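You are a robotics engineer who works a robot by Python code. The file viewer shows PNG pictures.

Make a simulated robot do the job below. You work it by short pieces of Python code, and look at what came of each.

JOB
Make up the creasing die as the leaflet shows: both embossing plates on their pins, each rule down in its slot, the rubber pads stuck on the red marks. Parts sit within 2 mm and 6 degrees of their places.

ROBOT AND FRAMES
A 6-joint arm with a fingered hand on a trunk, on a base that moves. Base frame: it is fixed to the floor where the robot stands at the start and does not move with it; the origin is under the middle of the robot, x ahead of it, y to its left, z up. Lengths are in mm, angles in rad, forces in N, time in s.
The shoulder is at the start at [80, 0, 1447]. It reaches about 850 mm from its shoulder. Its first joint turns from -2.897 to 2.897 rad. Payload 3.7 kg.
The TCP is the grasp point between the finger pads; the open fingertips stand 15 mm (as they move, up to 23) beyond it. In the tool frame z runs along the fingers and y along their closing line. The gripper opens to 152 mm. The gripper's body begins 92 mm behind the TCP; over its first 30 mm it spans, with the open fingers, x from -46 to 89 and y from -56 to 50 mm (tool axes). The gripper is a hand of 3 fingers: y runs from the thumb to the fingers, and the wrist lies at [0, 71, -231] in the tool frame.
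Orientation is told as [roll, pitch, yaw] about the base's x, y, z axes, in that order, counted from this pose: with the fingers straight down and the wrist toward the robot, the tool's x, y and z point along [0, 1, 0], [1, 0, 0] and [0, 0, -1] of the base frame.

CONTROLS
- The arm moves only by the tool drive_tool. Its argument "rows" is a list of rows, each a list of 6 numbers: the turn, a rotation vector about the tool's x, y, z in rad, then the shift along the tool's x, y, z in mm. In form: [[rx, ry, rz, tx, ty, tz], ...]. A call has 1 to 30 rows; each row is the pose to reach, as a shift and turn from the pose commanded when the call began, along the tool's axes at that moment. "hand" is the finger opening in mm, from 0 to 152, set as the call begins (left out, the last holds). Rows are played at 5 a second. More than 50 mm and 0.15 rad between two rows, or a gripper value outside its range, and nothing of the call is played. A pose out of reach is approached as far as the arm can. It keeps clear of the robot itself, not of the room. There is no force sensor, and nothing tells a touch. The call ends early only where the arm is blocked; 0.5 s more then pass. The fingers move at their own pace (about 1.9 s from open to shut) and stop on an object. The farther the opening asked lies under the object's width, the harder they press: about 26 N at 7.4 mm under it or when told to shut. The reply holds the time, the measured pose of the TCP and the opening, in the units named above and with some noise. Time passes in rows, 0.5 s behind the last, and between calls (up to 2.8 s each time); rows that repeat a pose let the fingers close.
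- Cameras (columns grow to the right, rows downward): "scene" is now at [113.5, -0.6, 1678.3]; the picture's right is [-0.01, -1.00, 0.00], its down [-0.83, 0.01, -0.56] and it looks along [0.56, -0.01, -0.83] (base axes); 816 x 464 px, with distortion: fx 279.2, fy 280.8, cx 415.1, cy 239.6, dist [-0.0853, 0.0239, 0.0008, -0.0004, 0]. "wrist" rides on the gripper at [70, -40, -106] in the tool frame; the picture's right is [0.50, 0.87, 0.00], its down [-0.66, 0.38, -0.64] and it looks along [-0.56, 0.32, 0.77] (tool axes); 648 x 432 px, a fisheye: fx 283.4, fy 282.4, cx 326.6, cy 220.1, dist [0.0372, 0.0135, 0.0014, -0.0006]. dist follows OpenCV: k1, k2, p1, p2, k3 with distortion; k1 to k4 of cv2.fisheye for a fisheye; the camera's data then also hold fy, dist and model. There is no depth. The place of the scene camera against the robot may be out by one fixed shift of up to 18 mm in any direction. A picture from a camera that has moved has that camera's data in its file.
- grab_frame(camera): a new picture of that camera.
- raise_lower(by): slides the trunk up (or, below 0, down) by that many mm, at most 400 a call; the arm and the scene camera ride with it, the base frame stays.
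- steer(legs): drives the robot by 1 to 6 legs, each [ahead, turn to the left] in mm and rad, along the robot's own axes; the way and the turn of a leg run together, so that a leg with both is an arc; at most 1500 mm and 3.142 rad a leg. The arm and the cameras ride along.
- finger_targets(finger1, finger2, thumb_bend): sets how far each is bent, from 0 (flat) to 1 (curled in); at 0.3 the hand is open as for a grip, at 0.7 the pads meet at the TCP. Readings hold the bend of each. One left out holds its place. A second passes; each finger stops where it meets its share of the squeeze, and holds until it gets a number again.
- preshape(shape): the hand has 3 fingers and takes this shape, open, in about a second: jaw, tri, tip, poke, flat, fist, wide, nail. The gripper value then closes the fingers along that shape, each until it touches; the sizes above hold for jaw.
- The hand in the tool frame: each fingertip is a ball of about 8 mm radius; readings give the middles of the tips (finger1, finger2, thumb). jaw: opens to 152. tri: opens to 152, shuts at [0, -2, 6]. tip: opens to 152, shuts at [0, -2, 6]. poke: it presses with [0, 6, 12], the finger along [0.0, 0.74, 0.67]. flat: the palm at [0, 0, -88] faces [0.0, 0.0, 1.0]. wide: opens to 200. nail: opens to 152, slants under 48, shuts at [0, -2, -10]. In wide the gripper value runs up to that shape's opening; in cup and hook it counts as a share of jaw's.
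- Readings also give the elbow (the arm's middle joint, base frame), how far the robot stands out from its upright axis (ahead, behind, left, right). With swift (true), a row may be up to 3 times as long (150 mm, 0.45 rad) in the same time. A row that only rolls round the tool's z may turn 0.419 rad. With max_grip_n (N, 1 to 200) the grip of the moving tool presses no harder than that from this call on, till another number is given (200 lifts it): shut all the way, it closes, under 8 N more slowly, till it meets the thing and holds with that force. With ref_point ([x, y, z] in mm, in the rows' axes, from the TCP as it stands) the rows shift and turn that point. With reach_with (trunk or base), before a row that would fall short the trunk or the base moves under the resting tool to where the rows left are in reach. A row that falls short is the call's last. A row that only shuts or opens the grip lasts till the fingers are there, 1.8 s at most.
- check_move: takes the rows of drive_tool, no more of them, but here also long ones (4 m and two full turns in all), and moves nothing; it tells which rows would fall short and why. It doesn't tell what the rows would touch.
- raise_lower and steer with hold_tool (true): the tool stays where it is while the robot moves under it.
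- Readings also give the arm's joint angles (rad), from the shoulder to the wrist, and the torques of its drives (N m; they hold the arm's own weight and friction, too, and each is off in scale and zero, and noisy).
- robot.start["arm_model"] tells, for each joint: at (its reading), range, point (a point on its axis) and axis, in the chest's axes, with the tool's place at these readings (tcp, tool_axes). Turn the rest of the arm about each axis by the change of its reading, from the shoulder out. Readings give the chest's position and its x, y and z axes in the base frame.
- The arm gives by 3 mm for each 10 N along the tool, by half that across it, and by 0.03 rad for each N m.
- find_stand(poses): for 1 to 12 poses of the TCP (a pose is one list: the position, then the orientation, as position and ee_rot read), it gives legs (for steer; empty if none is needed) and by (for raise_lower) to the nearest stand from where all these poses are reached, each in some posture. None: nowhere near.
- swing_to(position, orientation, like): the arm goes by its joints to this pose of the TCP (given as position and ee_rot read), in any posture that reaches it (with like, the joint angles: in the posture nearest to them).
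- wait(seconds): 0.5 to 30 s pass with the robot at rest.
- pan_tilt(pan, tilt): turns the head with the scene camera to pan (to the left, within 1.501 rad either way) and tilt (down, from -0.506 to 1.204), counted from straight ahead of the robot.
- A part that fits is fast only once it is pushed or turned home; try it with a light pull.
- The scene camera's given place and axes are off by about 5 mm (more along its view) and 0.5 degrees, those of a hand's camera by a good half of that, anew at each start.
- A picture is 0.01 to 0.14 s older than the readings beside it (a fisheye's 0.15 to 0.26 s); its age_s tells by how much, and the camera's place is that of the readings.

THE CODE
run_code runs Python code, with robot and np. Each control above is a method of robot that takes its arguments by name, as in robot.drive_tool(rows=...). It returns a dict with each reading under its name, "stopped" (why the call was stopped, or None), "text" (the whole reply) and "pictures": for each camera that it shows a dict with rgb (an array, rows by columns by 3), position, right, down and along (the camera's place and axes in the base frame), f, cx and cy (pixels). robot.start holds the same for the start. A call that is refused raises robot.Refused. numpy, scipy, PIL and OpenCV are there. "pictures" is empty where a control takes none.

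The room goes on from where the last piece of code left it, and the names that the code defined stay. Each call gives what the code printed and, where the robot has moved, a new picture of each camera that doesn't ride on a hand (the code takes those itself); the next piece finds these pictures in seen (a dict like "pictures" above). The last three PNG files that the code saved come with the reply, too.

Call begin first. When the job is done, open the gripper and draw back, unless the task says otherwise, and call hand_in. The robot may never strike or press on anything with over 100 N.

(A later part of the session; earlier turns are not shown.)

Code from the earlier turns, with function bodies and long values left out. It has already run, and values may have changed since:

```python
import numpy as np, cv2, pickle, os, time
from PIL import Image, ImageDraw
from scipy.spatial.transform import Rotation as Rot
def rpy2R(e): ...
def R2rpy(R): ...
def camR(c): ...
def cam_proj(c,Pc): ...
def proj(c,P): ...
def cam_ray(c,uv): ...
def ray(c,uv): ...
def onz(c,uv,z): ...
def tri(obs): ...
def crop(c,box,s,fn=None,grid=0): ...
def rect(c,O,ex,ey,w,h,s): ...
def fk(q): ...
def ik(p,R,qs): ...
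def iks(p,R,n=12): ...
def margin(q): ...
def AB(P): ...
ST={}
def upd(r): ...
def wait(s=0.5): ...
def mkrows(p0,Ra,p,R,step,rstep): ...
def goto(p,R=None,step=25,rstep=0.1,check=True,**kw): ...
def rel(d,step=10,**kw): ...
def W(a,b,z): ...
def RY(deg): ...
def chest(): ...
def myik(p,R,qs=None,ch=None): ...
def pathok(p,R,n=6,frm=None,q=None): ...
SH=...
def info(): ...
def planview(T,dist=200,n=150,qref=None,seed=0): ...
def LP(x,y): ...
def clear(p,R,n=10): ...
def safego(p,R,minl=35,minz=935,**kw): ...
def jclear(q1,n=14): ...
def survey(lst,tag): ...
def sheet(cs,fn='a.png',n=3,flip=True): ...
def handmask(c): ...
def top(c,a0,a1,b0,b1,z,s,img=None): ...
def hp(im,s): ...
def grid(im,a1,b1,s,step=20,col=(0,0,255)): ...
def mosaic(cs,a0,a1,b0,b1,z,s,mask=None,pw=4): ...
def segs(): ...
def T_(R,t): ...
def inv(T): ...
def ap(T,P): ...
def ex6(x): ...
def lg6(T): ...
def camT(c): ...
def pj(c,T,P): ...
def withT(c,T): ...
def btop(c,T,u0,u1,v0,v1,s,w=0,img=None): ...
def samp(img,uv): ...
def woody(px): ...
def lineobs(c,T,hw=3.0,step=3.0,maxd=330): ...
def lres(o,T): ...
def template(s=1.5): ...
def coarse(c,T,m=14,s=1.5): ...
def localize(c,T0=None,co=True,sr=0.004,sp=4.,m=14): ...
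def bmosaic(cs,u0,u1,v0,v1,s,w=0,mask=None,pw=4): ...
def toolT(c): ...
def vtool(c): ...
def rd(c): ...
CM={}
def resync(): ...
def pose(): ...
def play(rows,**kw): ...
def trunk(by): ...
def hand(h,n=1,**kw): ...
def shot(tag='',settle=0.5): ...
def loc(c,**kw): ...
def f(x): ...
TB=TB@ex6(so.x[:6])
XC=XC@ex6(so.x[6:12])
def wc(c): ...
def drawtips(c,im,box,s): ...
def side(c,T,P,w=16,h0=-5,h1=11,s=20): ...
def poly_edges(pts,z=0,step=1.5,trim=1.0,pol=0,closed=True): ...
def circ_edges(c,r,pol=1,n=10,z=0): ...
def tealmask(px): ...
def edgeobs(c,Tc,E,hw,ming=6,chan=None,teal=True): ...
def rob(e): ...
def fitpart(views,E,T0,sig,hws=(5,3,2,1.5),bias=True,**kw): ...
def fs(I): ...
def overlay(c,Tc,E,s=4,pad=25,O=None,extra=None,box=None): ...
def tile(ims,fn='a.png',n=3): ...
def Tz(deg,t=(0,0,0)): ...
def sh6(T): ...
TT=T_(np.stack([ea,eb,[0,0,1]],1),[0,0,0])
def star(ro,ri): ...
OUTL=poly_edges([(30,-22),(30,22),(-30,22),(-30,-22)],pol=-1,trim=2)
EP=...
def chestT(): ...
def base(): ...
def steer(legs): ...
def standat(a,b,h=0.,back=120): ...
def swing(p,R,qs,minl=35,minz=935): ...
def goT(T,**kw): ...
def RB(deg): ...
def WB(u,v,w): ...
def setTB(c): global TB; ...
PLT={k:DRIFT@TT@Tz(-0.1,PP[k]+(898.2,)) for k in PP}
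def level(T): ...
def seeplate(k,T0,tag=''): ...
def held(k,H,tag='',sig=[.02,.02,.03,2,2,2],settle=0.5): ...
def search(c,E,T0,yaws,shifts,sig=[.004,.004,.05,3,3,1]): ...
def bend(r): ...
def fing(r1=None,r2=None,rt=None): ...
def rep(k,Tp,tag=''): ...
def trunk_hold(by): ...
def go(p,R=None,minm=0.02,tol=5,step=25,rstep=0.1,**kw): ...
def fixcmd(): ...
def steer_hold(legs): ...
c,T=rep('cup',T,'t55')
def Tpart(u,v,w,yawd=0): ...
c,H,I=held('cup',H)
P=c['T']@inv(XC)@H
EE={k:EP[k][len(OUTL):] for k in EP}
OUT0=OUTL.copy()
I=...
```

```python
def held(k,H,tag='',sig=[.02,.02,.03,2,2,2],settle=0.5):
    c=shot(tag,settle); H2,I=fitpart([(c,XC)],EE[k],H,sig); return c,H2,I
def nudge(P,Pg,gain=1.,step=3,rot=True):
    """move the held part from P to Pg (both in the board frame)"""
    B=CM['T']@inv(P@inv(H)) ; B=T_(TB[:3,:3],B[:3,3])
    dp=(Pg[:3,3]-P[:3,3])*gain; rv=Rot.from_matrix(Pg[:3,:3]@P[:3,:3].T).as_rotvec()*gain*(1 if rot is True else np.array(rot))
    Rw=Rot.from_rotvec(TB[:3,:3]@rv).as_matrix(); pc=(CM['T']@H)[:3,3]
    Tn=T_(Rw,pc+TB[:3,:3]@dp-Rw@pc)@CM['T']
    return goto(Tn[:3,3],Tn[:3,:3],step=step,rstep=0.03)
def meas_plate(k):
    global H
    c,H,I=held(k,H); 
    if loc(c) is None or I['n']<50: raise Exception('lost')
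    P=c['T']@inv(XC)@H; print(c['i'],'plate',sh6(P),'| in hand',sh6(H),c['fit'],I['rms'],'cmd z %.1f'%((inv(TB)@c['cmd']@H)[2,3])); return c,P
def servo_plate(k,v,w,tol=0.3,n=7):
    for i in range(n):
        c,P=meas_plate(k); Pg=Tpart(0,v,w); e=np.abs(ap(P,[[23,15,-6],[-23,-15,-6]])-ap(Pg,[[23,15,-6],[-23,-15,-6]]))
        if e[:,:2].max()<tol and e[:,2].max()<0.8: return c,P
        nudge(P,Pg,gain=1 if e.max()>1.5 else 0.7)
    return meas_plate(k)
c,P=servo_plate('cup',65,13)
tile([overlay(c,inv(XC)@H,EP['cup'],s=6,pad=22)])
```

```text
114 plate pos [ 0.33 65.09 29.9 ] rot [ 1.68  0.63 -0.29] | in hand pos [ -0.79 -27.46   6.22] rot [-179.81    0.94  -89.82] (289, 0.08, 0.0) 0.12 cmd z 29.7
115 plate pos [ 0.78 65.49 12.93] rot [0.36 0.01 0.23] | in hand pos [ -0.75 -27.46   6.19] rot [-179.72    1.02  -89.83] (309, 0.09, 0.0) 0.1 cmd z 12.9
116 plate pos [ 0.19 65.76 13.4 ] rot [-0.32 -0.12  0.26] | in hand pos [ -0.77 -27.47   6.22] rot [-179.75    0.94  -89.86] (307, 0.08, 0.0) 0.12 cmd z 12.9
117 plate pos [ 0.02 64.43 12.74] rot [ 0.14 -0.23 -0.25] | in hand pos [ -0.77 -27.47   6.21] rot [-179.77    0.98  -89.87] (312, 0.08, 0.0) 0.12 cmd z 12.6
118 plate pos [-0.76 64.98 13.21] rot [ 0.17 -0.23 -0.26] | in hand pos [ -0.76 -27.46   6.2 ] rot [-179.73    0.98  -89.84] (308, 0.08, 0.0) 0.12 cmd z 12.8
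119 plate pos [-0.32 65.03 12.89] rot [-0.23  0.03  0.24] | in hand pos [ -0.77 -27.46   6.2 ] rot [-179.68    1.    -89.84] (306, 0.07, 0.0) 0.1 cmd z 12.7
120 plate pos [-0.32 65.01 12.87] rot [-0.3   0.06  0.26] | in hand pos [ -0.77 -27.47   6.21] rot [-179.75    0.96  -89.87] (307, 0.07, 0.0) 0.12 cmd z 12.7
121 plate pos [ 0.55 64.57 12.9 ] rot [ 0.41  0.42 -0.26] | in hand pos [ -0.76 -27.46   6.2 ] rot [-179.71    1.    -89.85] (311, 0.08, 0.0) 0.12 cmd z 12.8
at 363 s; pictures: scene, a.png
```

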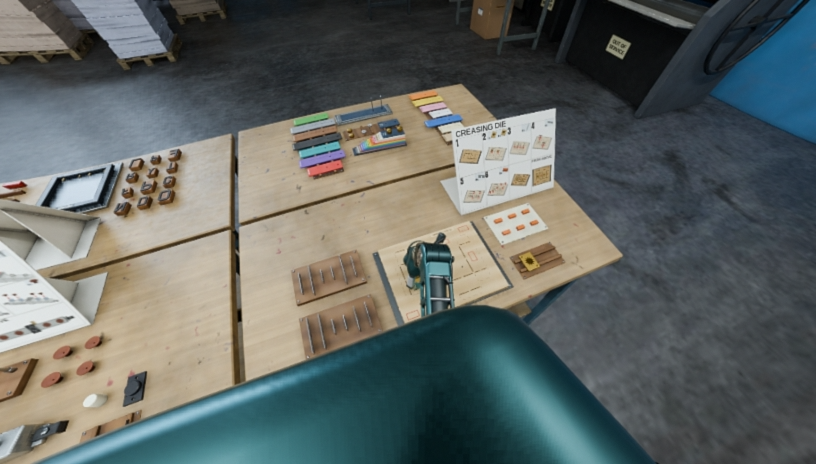

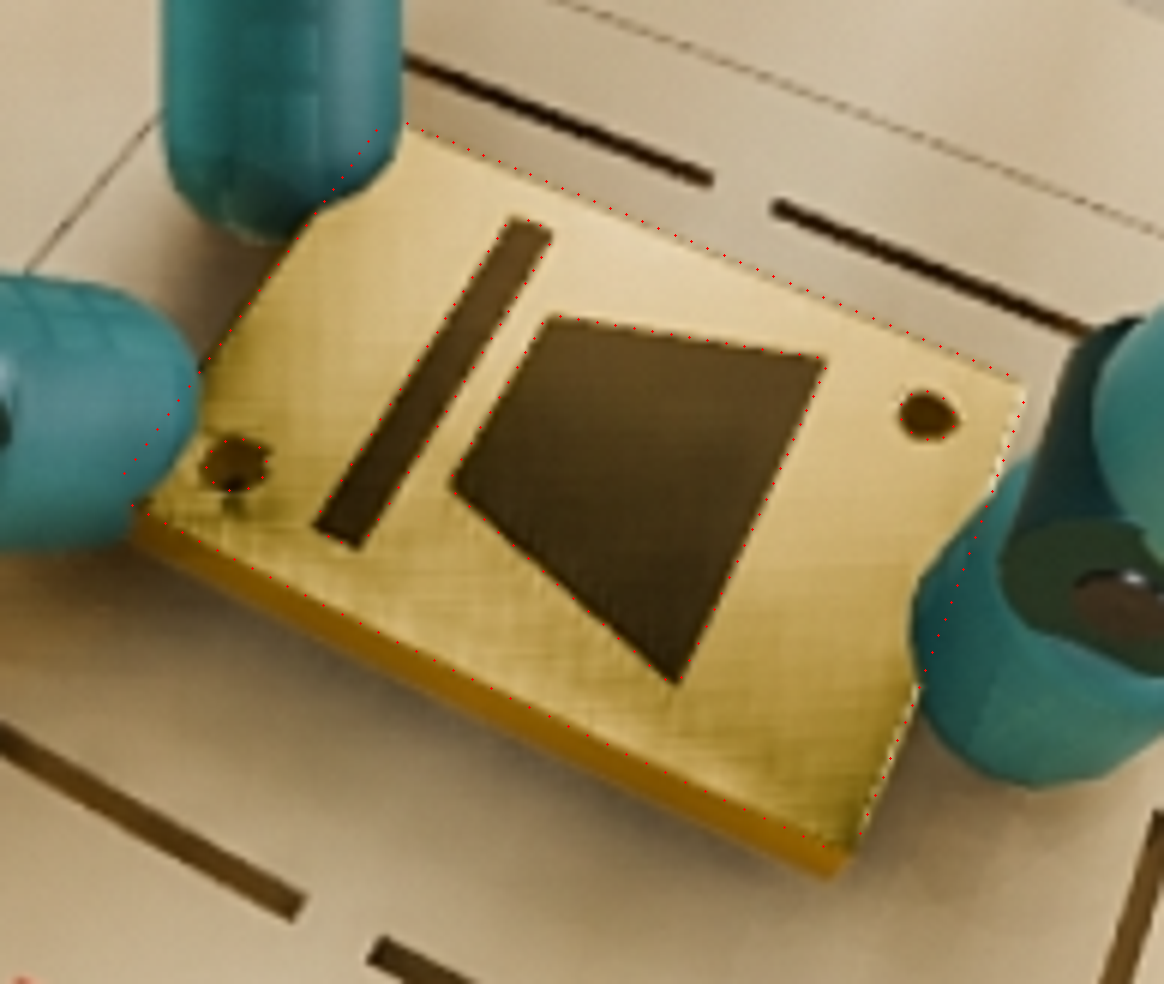

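```python
for w in (11.5,10.0,8.7):
    nudge(P,T_(P[:3,:3],[P[0,3]*0.5,65+(P[1,3]-65)*0.5,w]),step=1); c,P=meas_plate('cup')
    if abs(P[2,3]-w)>1.0 or abs(H[2,3]-6.2)>0.6: break
tile([overlay(c,inv(XC)@H,EP['cup'],s=6,pad=22)])
```

```text
122 plate pos [ 0.12 64.89 11.72] rot [ 0.39  0.44 -0.24] | in hand pos [ -0.76 -27.46   6.2 ] rot [-179.72    0.97  -89.85] (309, 0.08, 0.0) 0.12 cmd z 11.4
123 plate pos [-0.21 65.19  9.73] rot [ 0.41  0.47 -0.21] | in hand pos [ -0.78 -27.47   6.22] rot [-179.69    0.93  -89.88] (307, 0.09, 0.0) 0.12 cmd z 9.7
124 plate pos [ 0.58 65.19  9.3 ] rot [ 0.27  0.43 -0.23] | in hand pos [ -0.88 -27.41   6.17] rot [-179.83    0.97  -89.84] (309, 0.08, 0.0) 0.14 cmd z 8.7
at 366 s; pictures: scene, a.png
```

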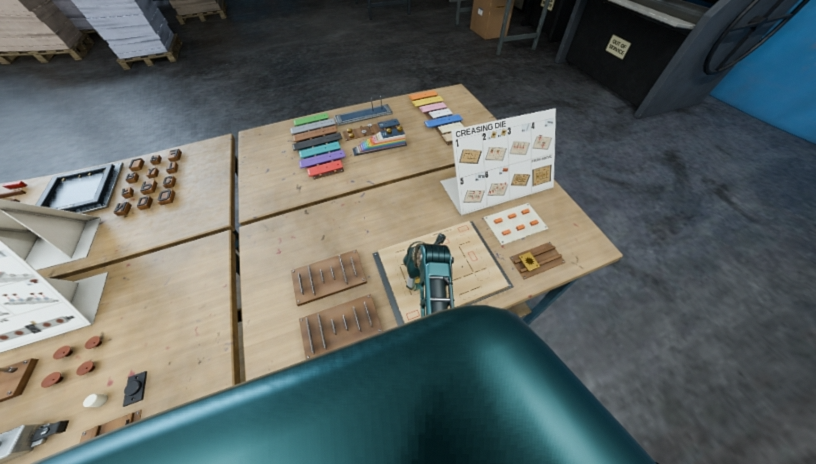

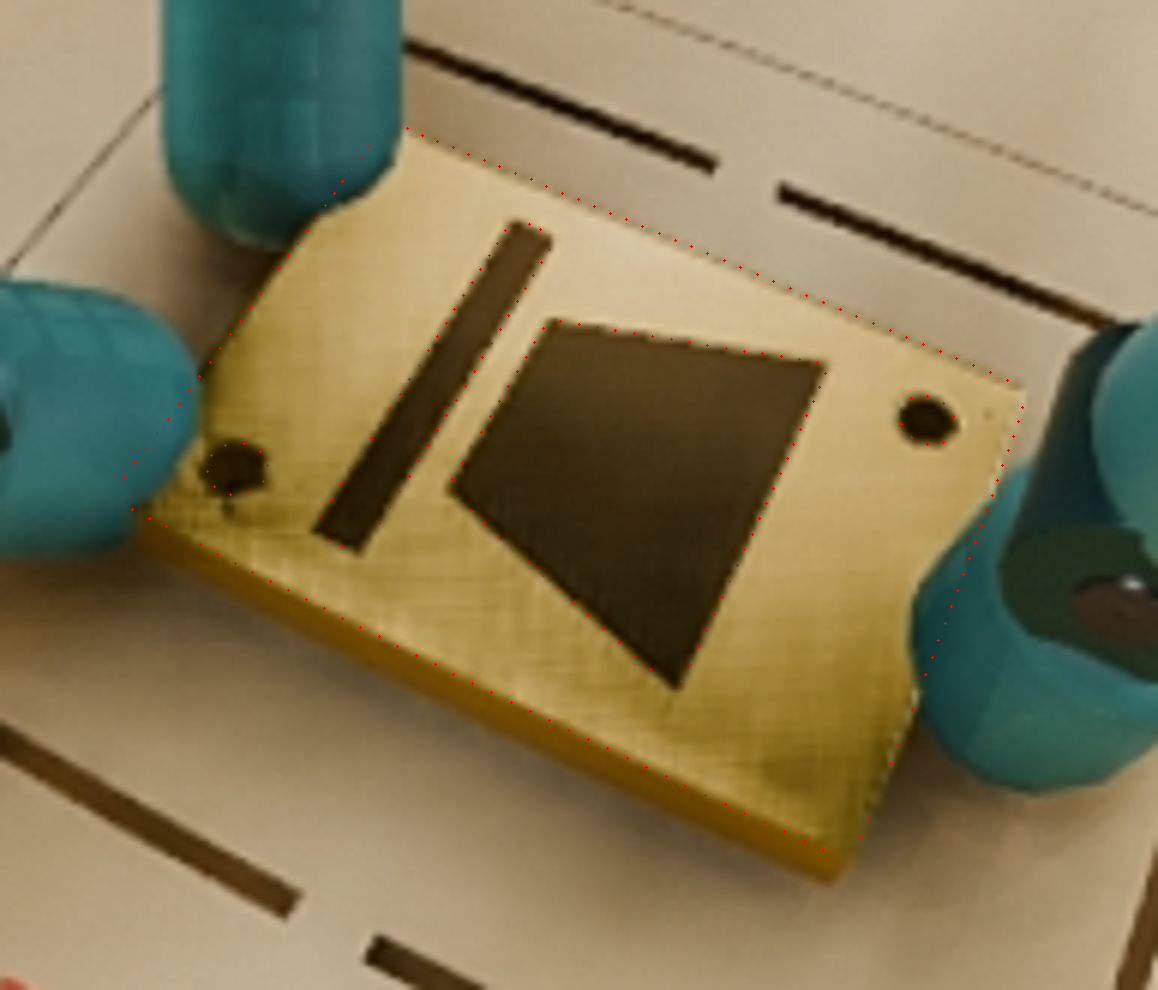

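```python
nudge(P,T_(P[:3,:3],[0.2,65.1,8.2]),step=1); c,P=meas_plate('cup')
fing(21,21,68)
def plate_on_board(k,v,w=6.5):
    c=shot(); loc(c); T,I=fitpart([(c,c['T'])],EE[k],Tpart(0,v,w),[.03,.03,.03,2,2,2]); print(c['i'],'plate',sh6(T),c['fit'],I['n'],I['rms']); return c,T
c,T=plate_on_board('cup',65)
tile([overlay(c,inv(c['T'])@T,EP['cup'],s=6,pad=22)])
```

```text
125 plate pos [ 0.31 65.15  9.08] rot [ 0.75  0.43 -0.28] | in hand pos [ -0.94 -27.54   6.08] rot [-179.39    0.86  -89.8 ] (306, 0.09, 0.0) 0.14 cmd z 7.7
126 plate pos [ 0.4  65.42  5.58] rot [ 1.19 -0.02 -0.18] (305, 0.08, 0.0) 128 0.13
at 369 s; pictures: scene, a.png
```

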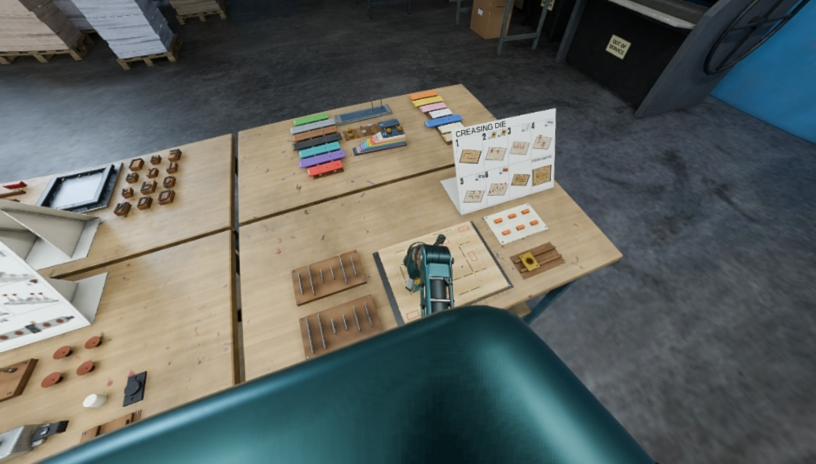

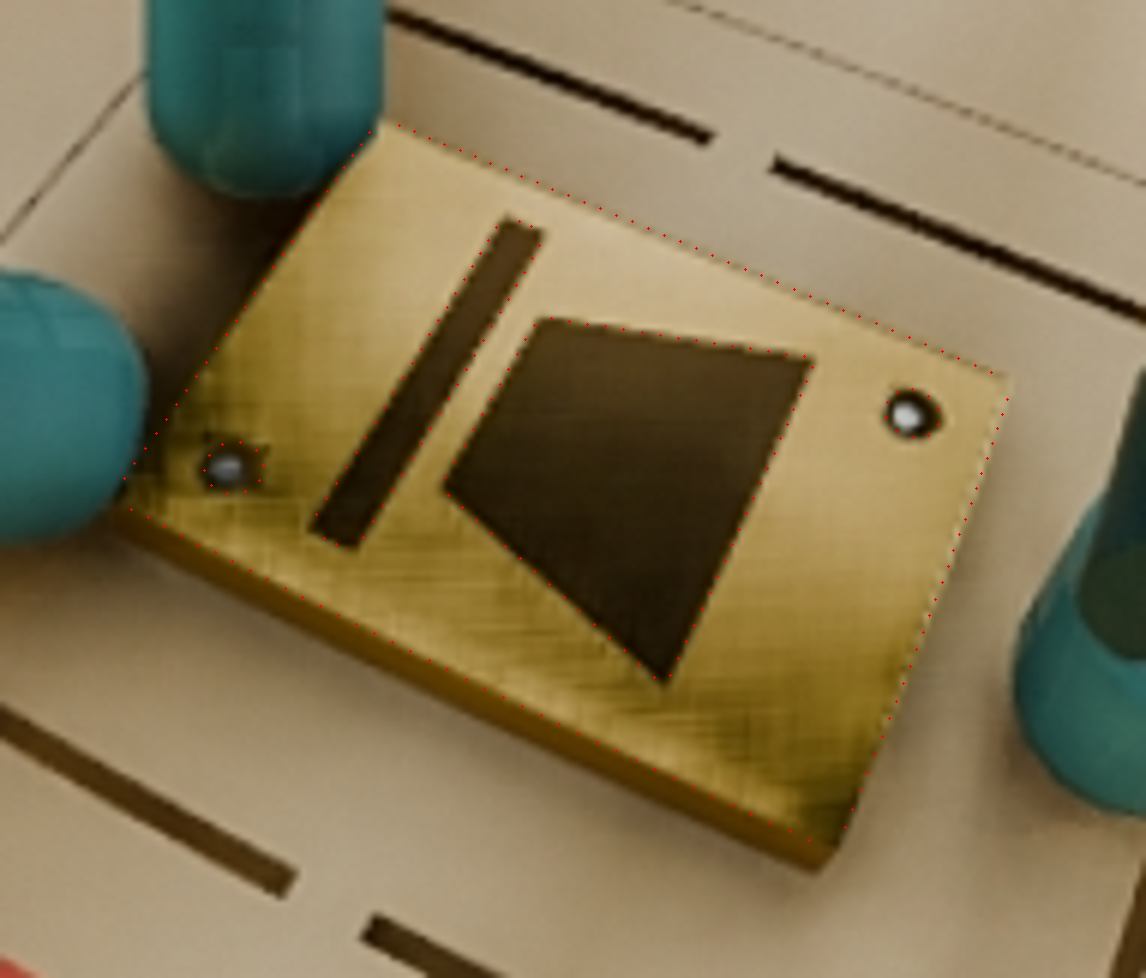

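```python
rel([0,0,18],step=4); hand(24,max_grip_n=14)
c=shot(); loc(c); setTB(c)
go(WB(0,65,6+15+4),RB(-178),step=10)
go(WB(0,65,6+15-4),step=1.5,tol=8); c=shot(); loc(c); print('pressing: tcp',sh6(vtool(c)),ST['joint torques'],ST['fingertips'])
rel([0,0,25],step=5); hand(100)
c,T=plate_on_board('cup',65,6)
tile([overlay(c,inv(c['T'])@T,EP['cup'],s=6,pad=22)])
go(W(520,110,945),RY(-180)); 
steer_hold([[130,0]]); fixcmd()
Tp=PLT['sun']; G_PL=T_(rpy2R([0,0,np.pi]),[-32,0,6.0])
goT(Tp@T_(np.eye(3),[0,0,25])@G_PL); info()
hand(40); fing(14,14,76); c,T=rep('sun',Tp,'hover'); print(ST['fingertips'],ST['bend'])
tile([overlay(c,inv(c['cmd']@XC)@T,EP['sun'],box=(140,40,540,290),s=3)],'b.png')
```

```text
reading is 5.2 mm off the command
pressing: tcp pos [ 0.21 64.1  21.9 ] rot [-179.74   -0.11  -88.06] [-0.63, 8.19, 0.61, 2.57, 0.0, 0.0, -0.12] [[17.2, 10.1, 5.8], [-16.8, 10.5, 6.5], [-0.2, -20.1, 6.7]]
129 plate pos [ 0.31 65.31  5.6 ] rot [ 0.26 -0.35 -0.06] (357, 0.08, 0.0) 128 0.13
after steer [-0.6 -0.9 -1.2] [140.5   405.8    -1.578] [-0.97  0.24  0.    1.57  0.4  -1.24  2.51]
tcp [477.6 -31.  929.6] rp [ 0. -0.] yawT 180.0 q [-0.65  0.46  0.    1.18  0.58 -1.23  2.13] grip 99.7 t 388.3
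hover pos [509.36 -31.92 896.61] rot [ 0.04 -0.84 -0.26] | tool in plate pos [-31.27   0.83  33.41] rot [179.16  -0.03 -89.76] 222 0.18 tips [[-39.1, -13.1, 27.2], [-39.1, 15.7, 27.8], [45.3, 1.9, 25.6]] 71.4
[[13.9, 7.8, 6.3], [-14.9, 7.7, 5.7], [-0.7, -76.7, 6.7]] [0.66, 0.66, 0.36]
at 392 s; pictures: scene, a.png, b.png
```

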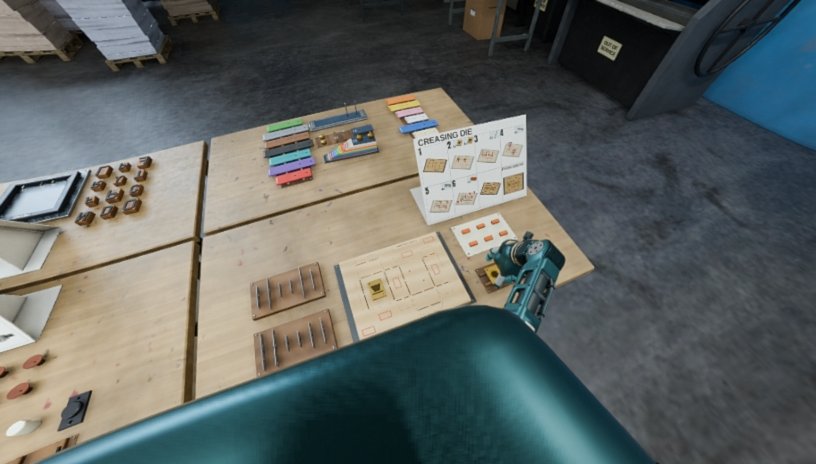

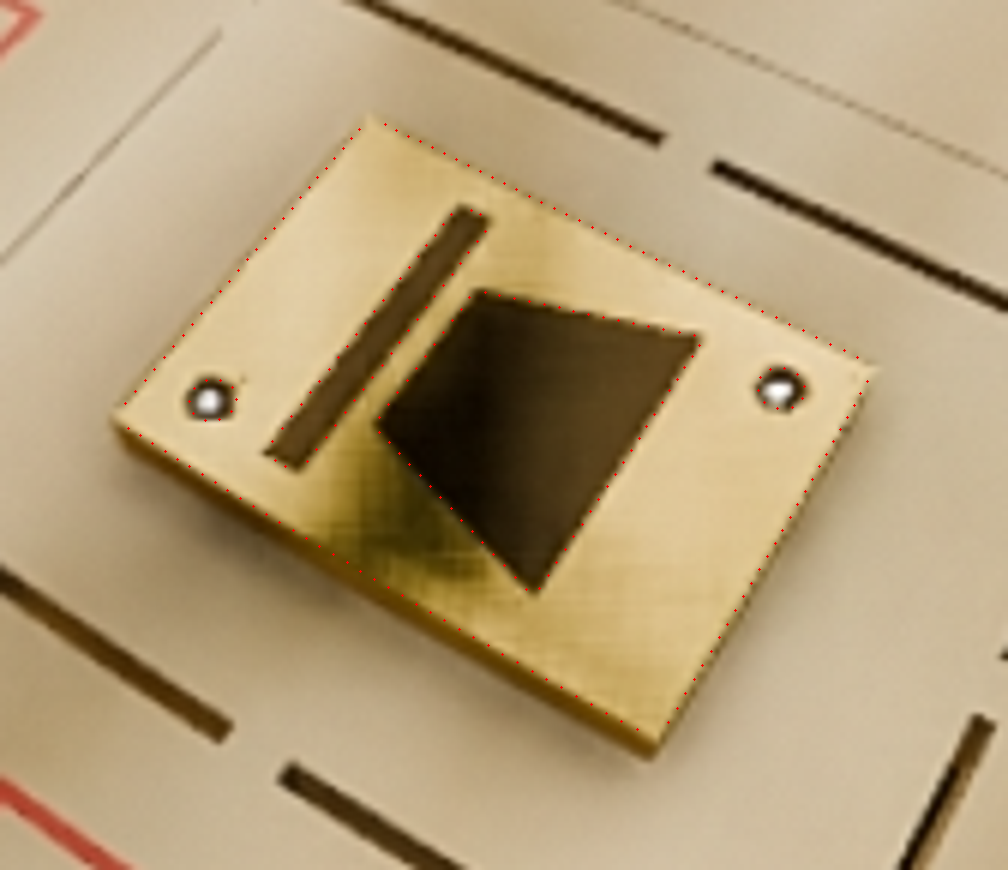

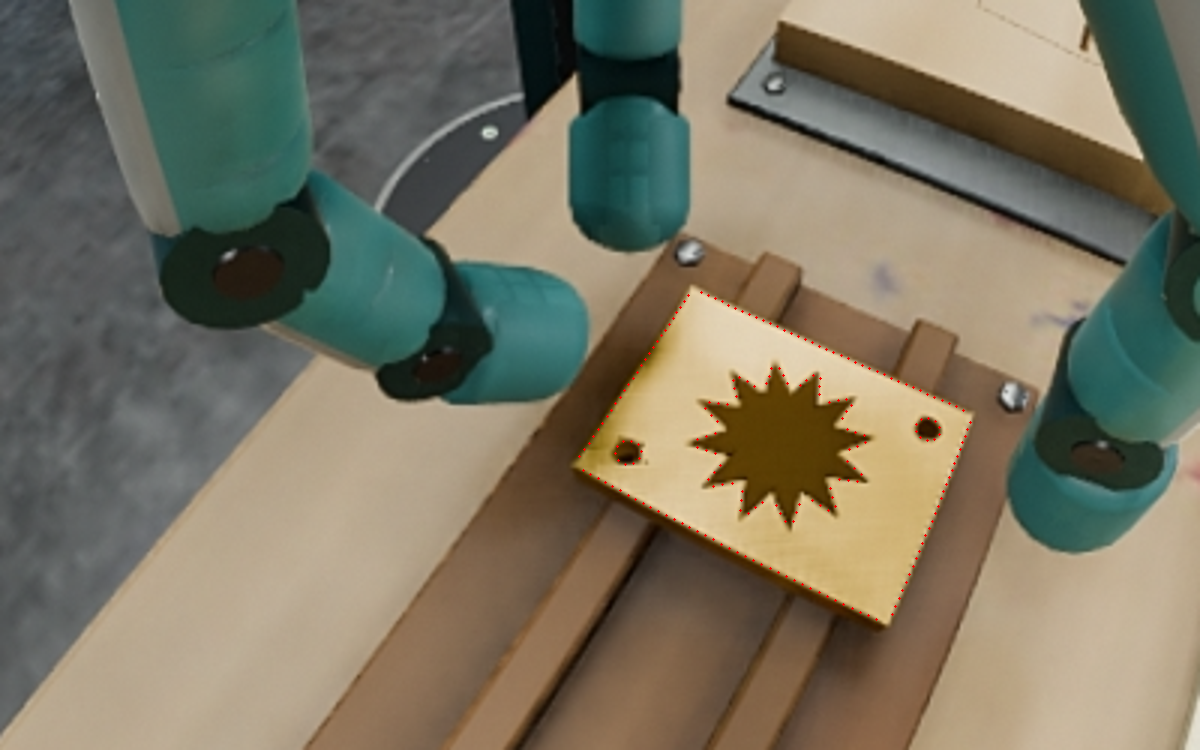

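```python
yp=7.8; G_PL=T_(rpy2R([0,0,np.pi]),[-40+yp,0,6.2])
Tp=level(T); goT(Tp@T_(np.eye(3),[0,0,11])@G_PL,step=5); c,T=rep('sun',Tp,'hover')
Tp=level(T); goT(Tp@G_PL,step=3); c,T=rep('sun',Tp,'down')
G_PL=T_(rpy2R([0,0,np.pi]),[-38+yp,0,6.2]); goT(level(T)@G_PL,step=2); c,T=rep('sun',T,'near')
for rt in (65,58,55):
    fing(None,None,rt); c,T=rep('sun',T,'t%d'%rt); print('   ',ST['fingertips'],ST['bend'])
H=inv(c['cmd'])@T; print(sh6(H))
rel([0,0,4],step=1.5); c,H,I=held('sun',H); print(sh6(H),I['n'],ST['fingertips'])
wait(3); c,H,I=held('sun',H); print(sh6(H),I['n'],I['rms'],I['b'])
H2,I=fitpart([(c,XC)],EP['sun'],H,[.02,.02,.03,2,2,2]); print(sh6(H2),fs(I))
tile([overlay(c,inv(XC)@H,EP['sun'],s=6,pad=22)])
```

```text
hover pos [508.7  -32.5  897.89] rot [-0.22 -0.55 -0.46] | tool in plate pos [-31.39   0.41  16.22] rot [179.45   0.22 -89.79] 222 0.18 tips [[-39.2, -13.5, 9.9], [-39.2, 15.3, 10.7], [51.0, 0.7, 9.1]] 76.0
down pos [508.51 -31.87 897.76] rot [-0.2  -0.59 -0.15] | tool in plate pos [-31.95  -0.47   6.66] rot [179.41   0.2  -90.31] 210 0.17 tips [[-39.9, -14.3, 0.4], [-39.6, 14.5, 1.1], [50.5, -0.9, -0.5]] 76.0
near pos [508.96 -32.3  898.02] rot [-0.32 -0.57 -0.33] | tool in plate pos [-30.59   0.29   6.25] rot [179.43   0.32 -89.83] 207 0.18 tips [[-38.4, -13.6, -0.1], [-38.4, 15.2, 0.7], [51.8, 0.6, -0.9]] 76.0
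t65 pos [508.3  -32.17 897.86] rot [-0.26 -0.58 -0.36] | tool in plate pos [-29.93   0.16   6.41] rot [179.42   0.26 -89.79] 195 0.19 tips [[-37.7, -13.7, 0.1], [-37.7, 15.1, 0.9], [37.1, 0.0, -0.5]] 61.8
    [[13.9, 7.8, 6.3], [-14.9, 7.7, 5.7], [0.4, -67.1, 6.2]] [0.66, 0.66, 0.41]
t58 pos [506.   -32.1  897.59] rot [-0.27 -1.25 -0.42] | tool in plate pos [-27.54   0.07   6.97] rot [178.75   0.27 -89.74] 186 0.19 tips [[-35.5, -13.4, 0.2], [-35.8, 13.2, 1.1], [34.7, -0.4, -0.7]] 57.6
    [[13.5, 7.9, 6.9], [-13.1, 8.1, 6.1], [0.8, -62.4, 6.3]] [0.65, 0.65, 0.43]
t55 pos [506.72 -31.96 897.88] rot [-0.29 -1.02 -0.57] | tool in plate pos [-28.3   -0.16   6.59] rot [178.98   0.3  -89.58] 188 0.19 tips [[-36.2, -13.7, -0.2], [-36.7, 13.6, 0.1], [37.7, -0.5, 0.5]] 58.9
    [[13.5, 7.9, 6.9], [-13.8, 8.2, 6.7], [0.9, -66.1, 4.9]] [0.66, 0.66, 0.43]
pos [  0.09 -28.41   6.08] rot [179.71   1.02 -89.58]
pos [ -0.   -28.38   6.81] rot [-179.22    1.6   -89.65] 92 [[13.5, 7.9, 6.9], [-14.1, 8.7, 6.5], [0.9, -66.1, 4.9]]
pos [ -0.02 -28.38   6.85] rot [-179.09    1.65  -89.63] 92 0.24 -0.07
pos [  0.13 -28.49   6.63] rot [-179.77    1.84  -89.62] {'n': 189, 'rms': 0.21, 'out': 0.01, 'b': -0.04, 'sd': array([0.13, 0.17, 0.08, 0.03, 0.07, 0.12])}
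at 406 s; pictures: scene, a.png
```

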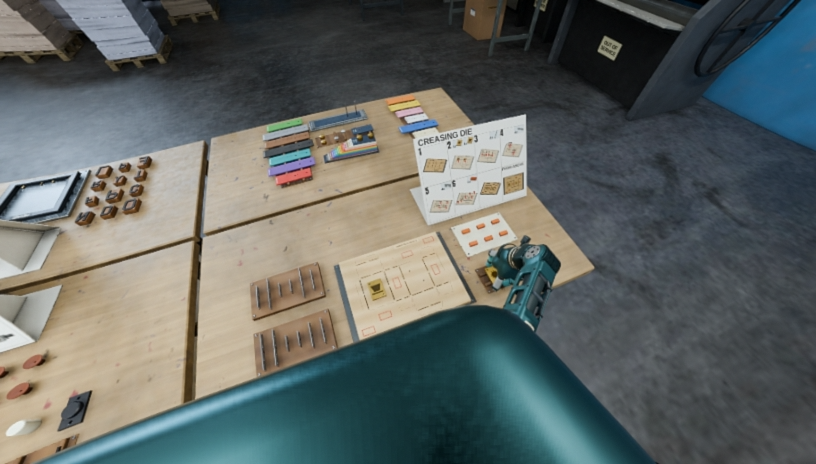

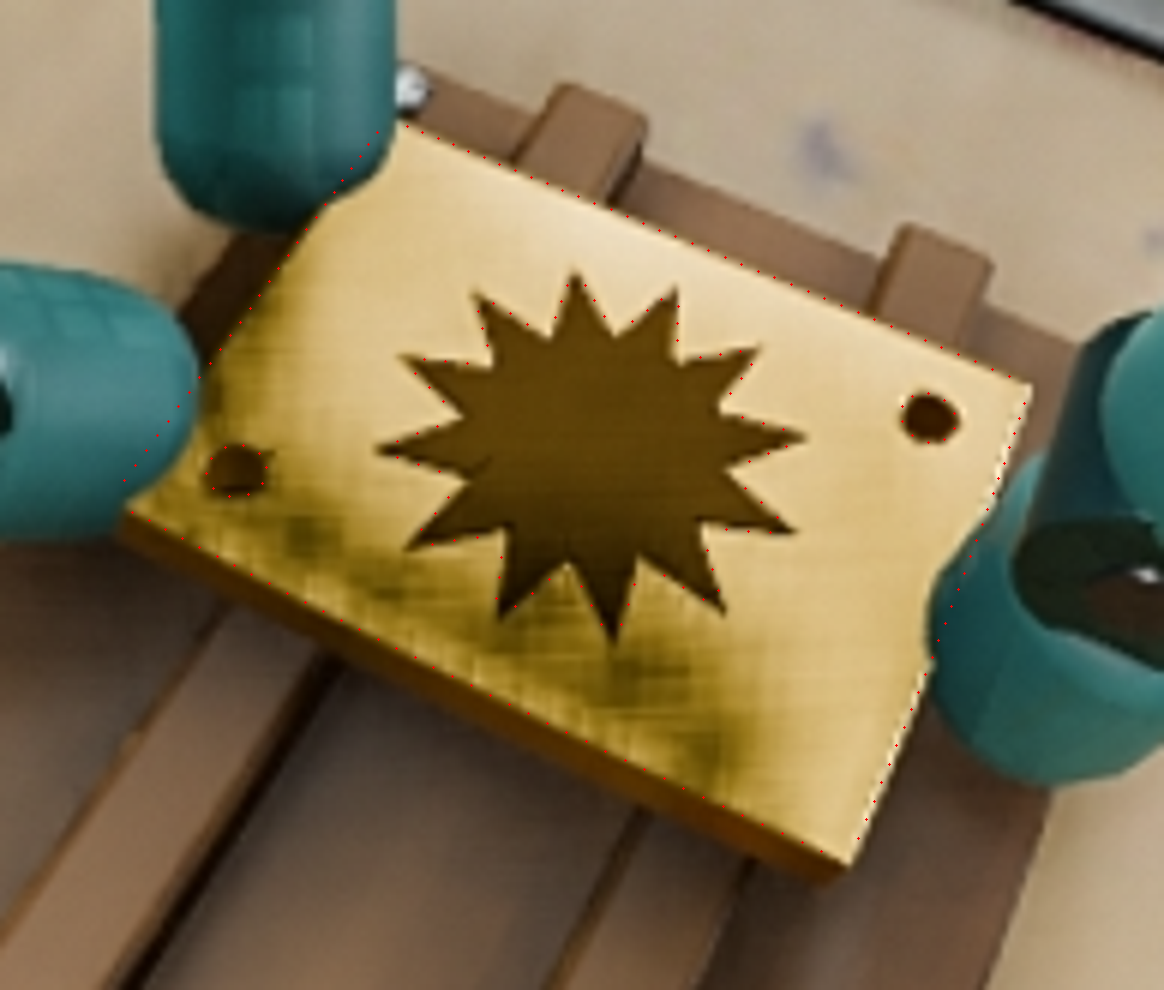

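```python
fing(None,None,53); c,H,I=held('sun',H); print(sh6(H),I['n'],ST['fingertips'],ST['bend'])
wait(3); c,H,I=held('sun',H); print(sh6(H),I['n'],ST['fingertips'],ST['bend'])
assert I['n']>70 and H[2,3]<7.6
rel([0,0,28],step=6); goT(TB@Tpart(0,-65,30)@inv(H),step=15); info()
c,P=meas_plate('sun')
nudge(P,Tpart(0,-65,16)); c,P=meas_plate('sun')
nudge(P,Tpart(0,-65,13),gain=0.9,rot=[0,0,0]); c,P=meas_plate('sun')
tile([overlay(c,inv(XC)@H,EP['sun'],s=6,pad=22)])
```

```text
pos [  0.7  -25.22   8.8 ] rot [-179.44    7.06  -90.01] 91 [[15.6, 8.7, 7.6], [-15.1, 8.4, 6.7], [-0.4, -61.7, 5.0]] [0.65, 0.65, 0.45]
pos [  0.69 -25.21   8.86] rot [-179.59    7.5   -89.87] 91 [[15.6, 8.7, 7.6], [-15.1, 8.4, 6.7], [-0.4, -61.7, 5.0]] [0.65, 0.65, 0.45]
Traceback (most recent call last):
  File "code59", line 4, in <module>
    assert I['n']>70 and H[2,3]<7.6
           ^^^^^^^^^^^^^^^^^^^^^^^^
AssertionError
at 410 s; pictures: scene
```

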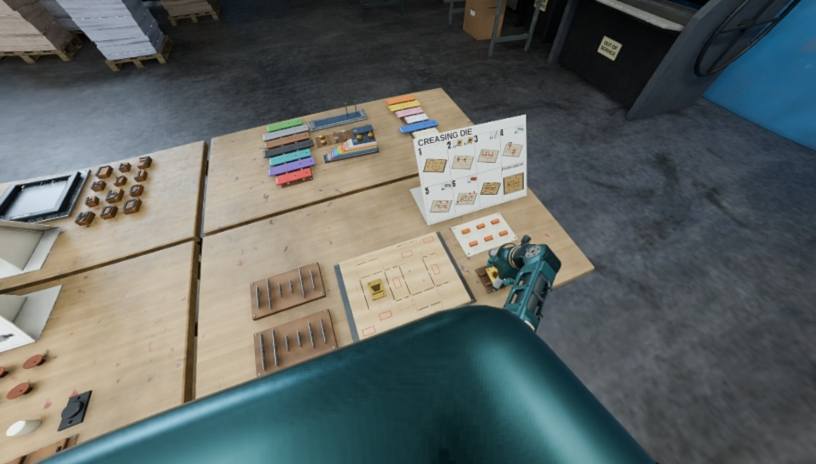

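```python
T=SH[-1]['cmd']@H; print(sh6(inv(TT)@T))
rel([0,0,-2],step=1); fing(20,20,76); c,T=rep('sun',T,'open')
rel([0,0,12],step=4); fing(14,14,76); c,T=rep('sun',T,'up'); print(ST['fingertips'])
yp=np.mean([ST['fingertips'][0][1],ST['fingertips'][1][1]]); G_PL=T_(rpy2R([0,0,np.pi]),[-40+yp,0,5.6])
Tp=level(T); goT(Tp@T_(np.eye(3),[0,0,10])@G_PL,step=5); c,T=rep('sun',Tp,'hover')
Tp=level(T); goT(Tp@G_PL,step=3); c,T=rep('sun',Tp,'down')
G_PL=T_(rpy2R([0,0,np.pi]),[-38+yp,0,5.6]); goT(level(T)@G_PL,step=2); c,T=rep('sun',T,'near')
for rt in (65,56):
    fing(None,None,rt); c,T=rep('sun',T,'t%d'%rt); print('   ',ST['fingertips'],ST['bend'])
H=inv(c['cmd'])@T; print(sh6(H))
rel([0,0,4],step=1.5); c,H,I=held('sun',H); print(sh6(H),I['n'],ST['fingertips'])
wait(4); c,H,I=held('sun',H); print(sh6(H),I['n'],I['rms'],I['b'])
tile([overlay(c,inv(XC)@H,EP['sun'],s=6,pad=22)])
```

```text
pos [503.52 -32.55 899.11] rot [ 0.41 -7.5  -0.29]
open pos [505.49 -32.85 897.66] rot [-0.28 -0.61 -0.44] | tool in plate pos [-27.09   0.81   8.59] rot [179.39   0.28 -89.71] 213 0.16 tips [[-38.1, -18.3, 1.5], [-37.9, 19.8, 2.6], [53.4, 1.1, 1.8]] 79.2
up pos [504.74 -33.01 897.89] rot [-0.69 -0.5  -0.37] | tool in plate pos [-26.26   0.81  20.31] rot [179.5    0.69 -89.78] 197 0.16 tips [[-34.7, -13.6, 13.8], [-34.3, 13.8, 14.6], [55.6, 1.4, 13.0]] 76.6
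[[14.5, 8.4, 6.4], [-13.0, 7.9, 5.9], [-0.2, -81.9, 6.6]]
hover pos [504.73 -33.2  897.35] rot [-0.15 -0.59 -0.65] | tool in plate pos [-31.68  -0.01  16.47] rot [179.41   0.16 -89.72] 222 0.16 tips [[-40.1, -14.5, 10.1], [-39.7, 13.0, 10.7], [50.1, 0.6, 9.0]] 76.6
down pos [505.32 -33.55 897.56] rot [-0.21 -0.56 -0.43] | tool in plate pos [-32.38   0.45   5.71] rot [179.44   0.21 -90.22] 211 0.16 tips [[-40.9, -14.0, -0.7], [-40.3, 13.5, -0.1], [49.4, 0.4, -1.7]] 76.6
near pos [505.45 -32.81 897.79] rot [-0.25 -0.56 -0.25] | tool in plate pos [-29.92  -0.67   5.66] rot [179.44   0.25 -90.18] 206 0.15 tips [[-38.4, -15.1, -0.7], [-37.8, 12.4, -0.1], [51.9, -0.7, -1.7]] 76.6
t65 pos [505.51 -32.87 897.93] rot [-0.34 -0.61 -0.25] | tool in plate pos [-29.98  -0.61   5.54] rot [179.39   0.34 -90.18] 199 0.16 tips [[-38.5, -15.0, -0.9], [-37.9, 12.4, -0.2], [37.7, -1.4, -1.3]] 62.2
    [[14.5, 8.4, 6.4], [-13.0, 7.9, 5.9], [0.6, -67.8, 6.1]] [0.65, 0.66, 0.41]
t56 pos [502.69 -32.8  898.5 ] rot [-0.27 -0.95 -0.42] | tool in plate pos [-27.14  -0.74   5.11] rot [179.05   0.27 -90.01] 186 0.16 tips [[-35.8, -15.9, -0.7], [-36.1, 15.0, -0.5], [34.7, -1.2, -2.6]] 57.3
    [[15.2, 8.6, 5.9], [-15.7, 8.9, 5.8], [0.5, -62.0, 6.7]] [0.65, 0.65, 0.44]
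pos [ -0.72 -27.22   4.66] rot [179.73   0.95 -90.01]
pos [ -0.82 -27.19   5.01] rot [179.71   0.8  -89.95] 92 [[15.2, 8.6, 5.9], [-15.7, 8.9, 5.8], [0.5, -62.0, 6.7]]
pos [ -0.81 -27.21   5.27] rot [179.68   0.73 -89.91] 92 0.22 -0.04
at 429 s; pictures: scene, a.png
```

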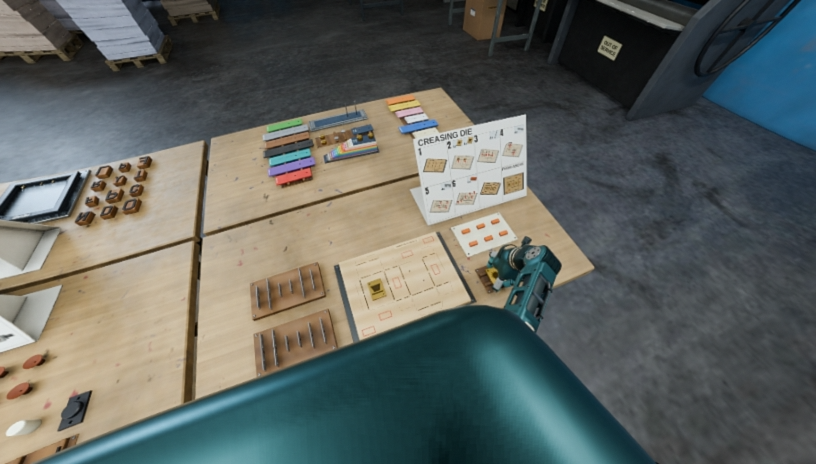

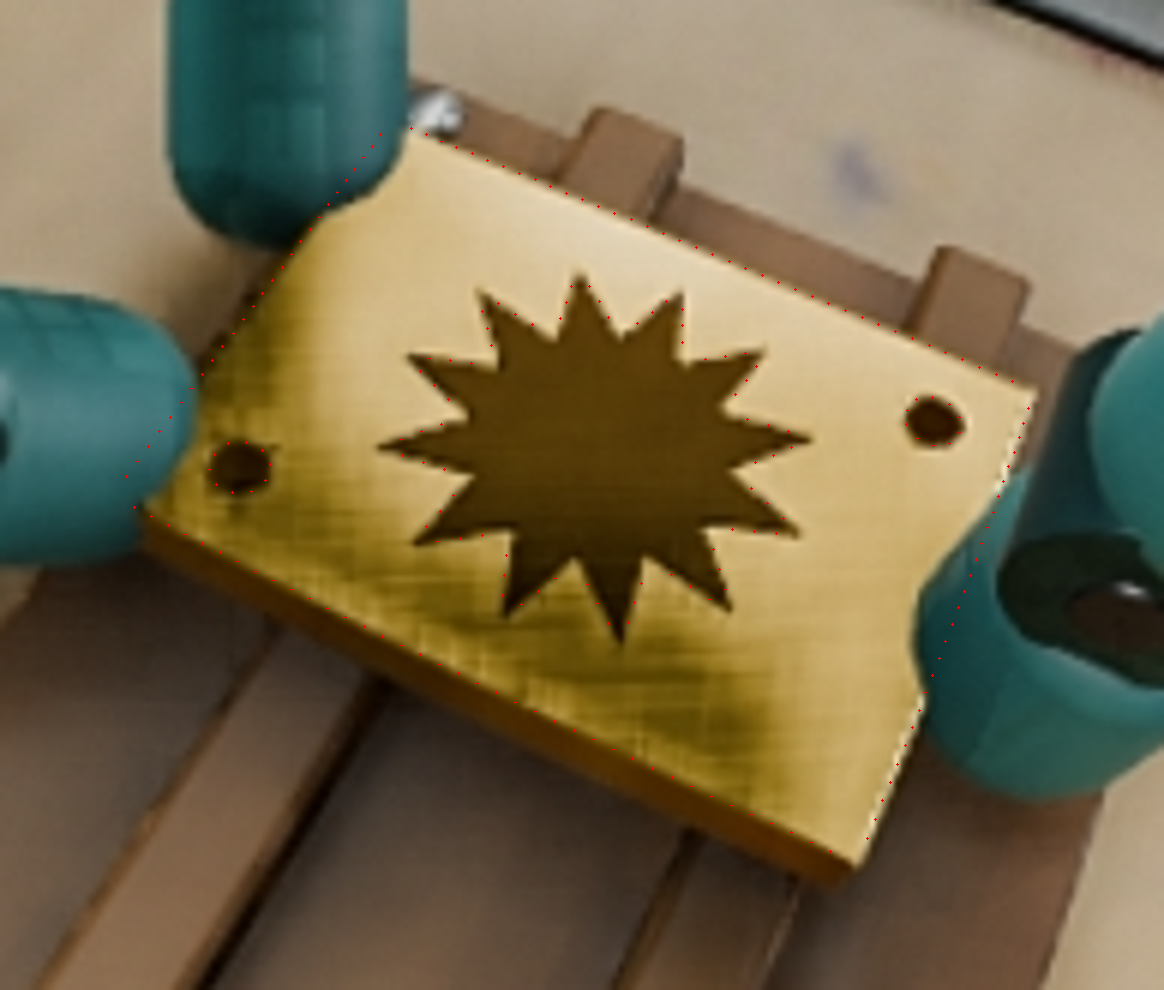

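```python
z0=H[2,3]; wait(4); c,H,I=held('sun',H); print(sh6(H),I['n'],I['rms'],I['b'])
assert I['n']>70 and H[2,3]<z0+0.3
rel([0,0,28],step=6); goT(TB@Tpart(0,-65,30)@inv(H),step=15); info()
c,P=meas_plate('sun')
nudge(P,Tpart(0,-65,16)); c,P=meas_plate('sun')
nudge(P,Tpart(0,-65,13),gain=0.9,rot=[0,0,0]); c,P=meas_plate('sun')
tile([overlay(c,inv(XC)@H,EP['sun'],s=6,pad=22)])
```

```text
pos [ -0.76 -27.25   5.37] rot [179.8    0.61 -89.85] 92 0.23 -0.04
tcp [567.  197.3 934.1] rp [-0.003 -0.009] yawT -179.9 q [-1.24  0.25  0.    1.53  0.24 -1.13  2.76] grip 57.5 t 438.5
151 plate pos [ -0.3  -64.44  29.44] rot [-0.15 -0.15  0.27] | in hand pos [ -0.85 -27.25   5.63] rot [179.76   0.56 -89.82] (311, 0.09, 0.0) 0.22 cmd z 29.7
152 plate pos [  1.15 -66.07  16.29] rot [-0.1  -0.08 -0.22] | in hand pos [ -0.92 -27.24   5.75] rot [179.8    0.61 -89.81] (314, 0.08, 0.0) 0.23 cmd z 16.2
153 plate pos [ -1.41 -64.81  13.06] rot [-0.03 -0.2  -0.26] | in hand pos [ -1.16 -27.2    6.13] rot [179.88   0.72 -89.79] (312, 0.1, 0.0) 0.23 cmd z 12.8
at 442 s; pictures: scene, a.png
```

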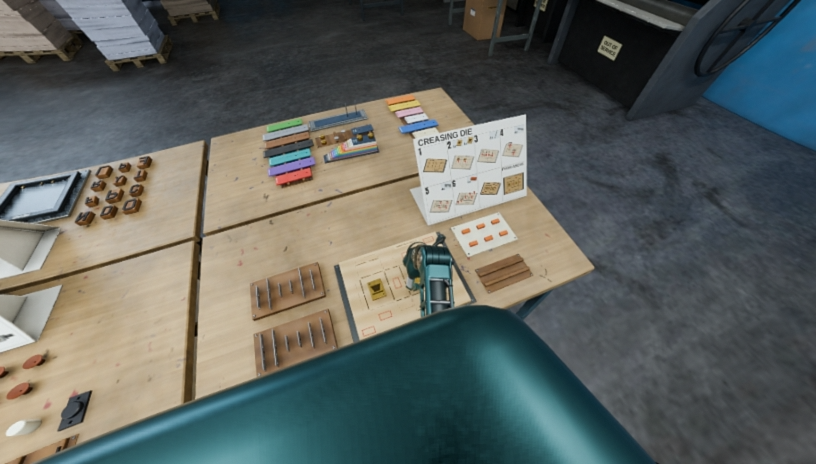

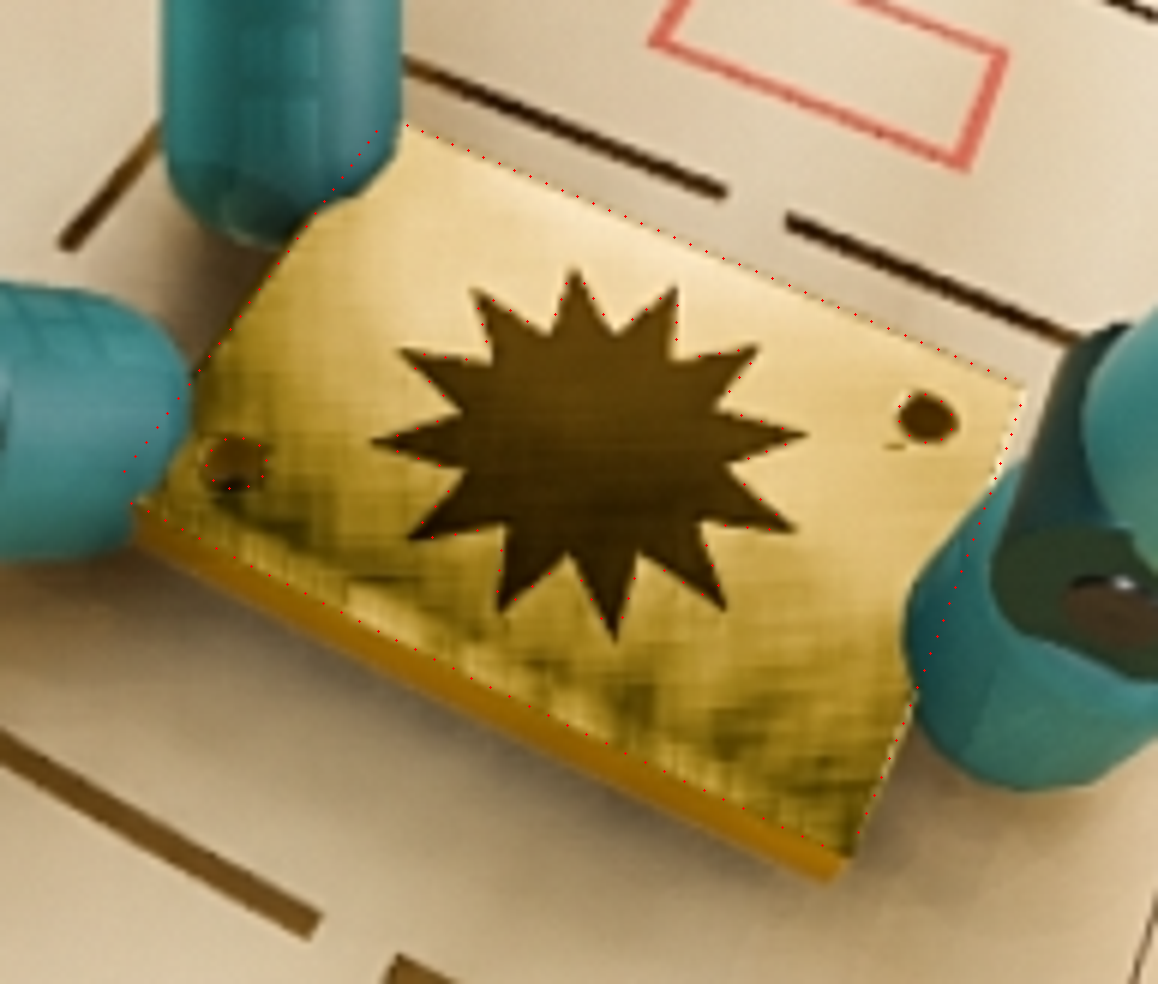

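```python
def step_b(d,step=1): return rel(TB[:3,:3]@np.array(d,float),step=step)
for i in range(5):
    e=np.array([0,-65])-P[:2,3]
    if np.abs(e).max()<0.55: break
    step_b([np.sign(e[0])*0.7*(abs(e[0])>=0.55),np.sign(e[1])*0.7*(abs(e[1])>=0.55),0]); c,P=meas_plate('sun')
for dz in (-1.5,-1.5,-1.5):
    if np.abs(np.array([0,-65])-P[:2,3]).max()>0.8: break
    step_b([0,0,dz]); c,P=meas_plate('sun')
tile([overlay(c,inv(XC)@H,EP['sun'],s=6,pad=22)])
```

```text
154 plate pos [  0.22 -65.64  12.64] rot [-0.18 -0.1  -0.22] | in hand pos [ -0.93 -27.24   5.77] rot [179.73   0.61 -89.83] (310, 0.08, 0.0) 0.23 cmd z 13.2
155 plate pos [  0.64 -64.68  13.07] rot [-0.2  -0.01 -0.2 ] | in hand pos [ -0.83 -27.26   5.6 ] rot [179.7    0.55 -89.84] (310, 0.09, 0.0) 0.23 cmd z 13.4
156 plate pos [ -0.14 -64.08  11.97] rot [ 0.   -0.23 -0.27] | in hand pos [ -1.2  -27.2    6.19] rot [179.91   0.73 -89.78] (313, 0.09, 0.0) 0.23 cmd z 12.8
157 plate pos [ -0.27 -65.48  12.92] rot [-0.14 -0.05 -0.21] | in hand pos [ -0.83 -27.26   5.6 ] rot [179.77   0.58 -89.83] (310, 0.08, 0.0) 0.23 cmd z 13.4
158 plate pos [  0.08 -65.51  11.29] rot [-0.13 -0.07 -0.22] | in hand pos [ -0.82 -27.26   5.6 ] rot [179.78   0.59 -89.82] (310, 0.08, 0.0) 0.24 cmd z 11.9
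159 plate pos [ -0.19 -65.11  10.17] rot [ 0.13 -0.19 -0.21] | in hand pos [ -0.97 -27.23   5.77] rot [-179.97    0.71  -89.82] (306, 0.08, 0.0) 0.24 cmd z 10.2
160 plate pos [ -0.15 -65.59  10.71] rot [ 0.3   0.09 -0.09] | in hand pos [ -0.75 -27.29   4.96] rot [-179.85    0.34  -89.91] (309, 0.1, 0.0) 0.21 cmd z 9.5
at 449 s; pictures: scene, a.png
```

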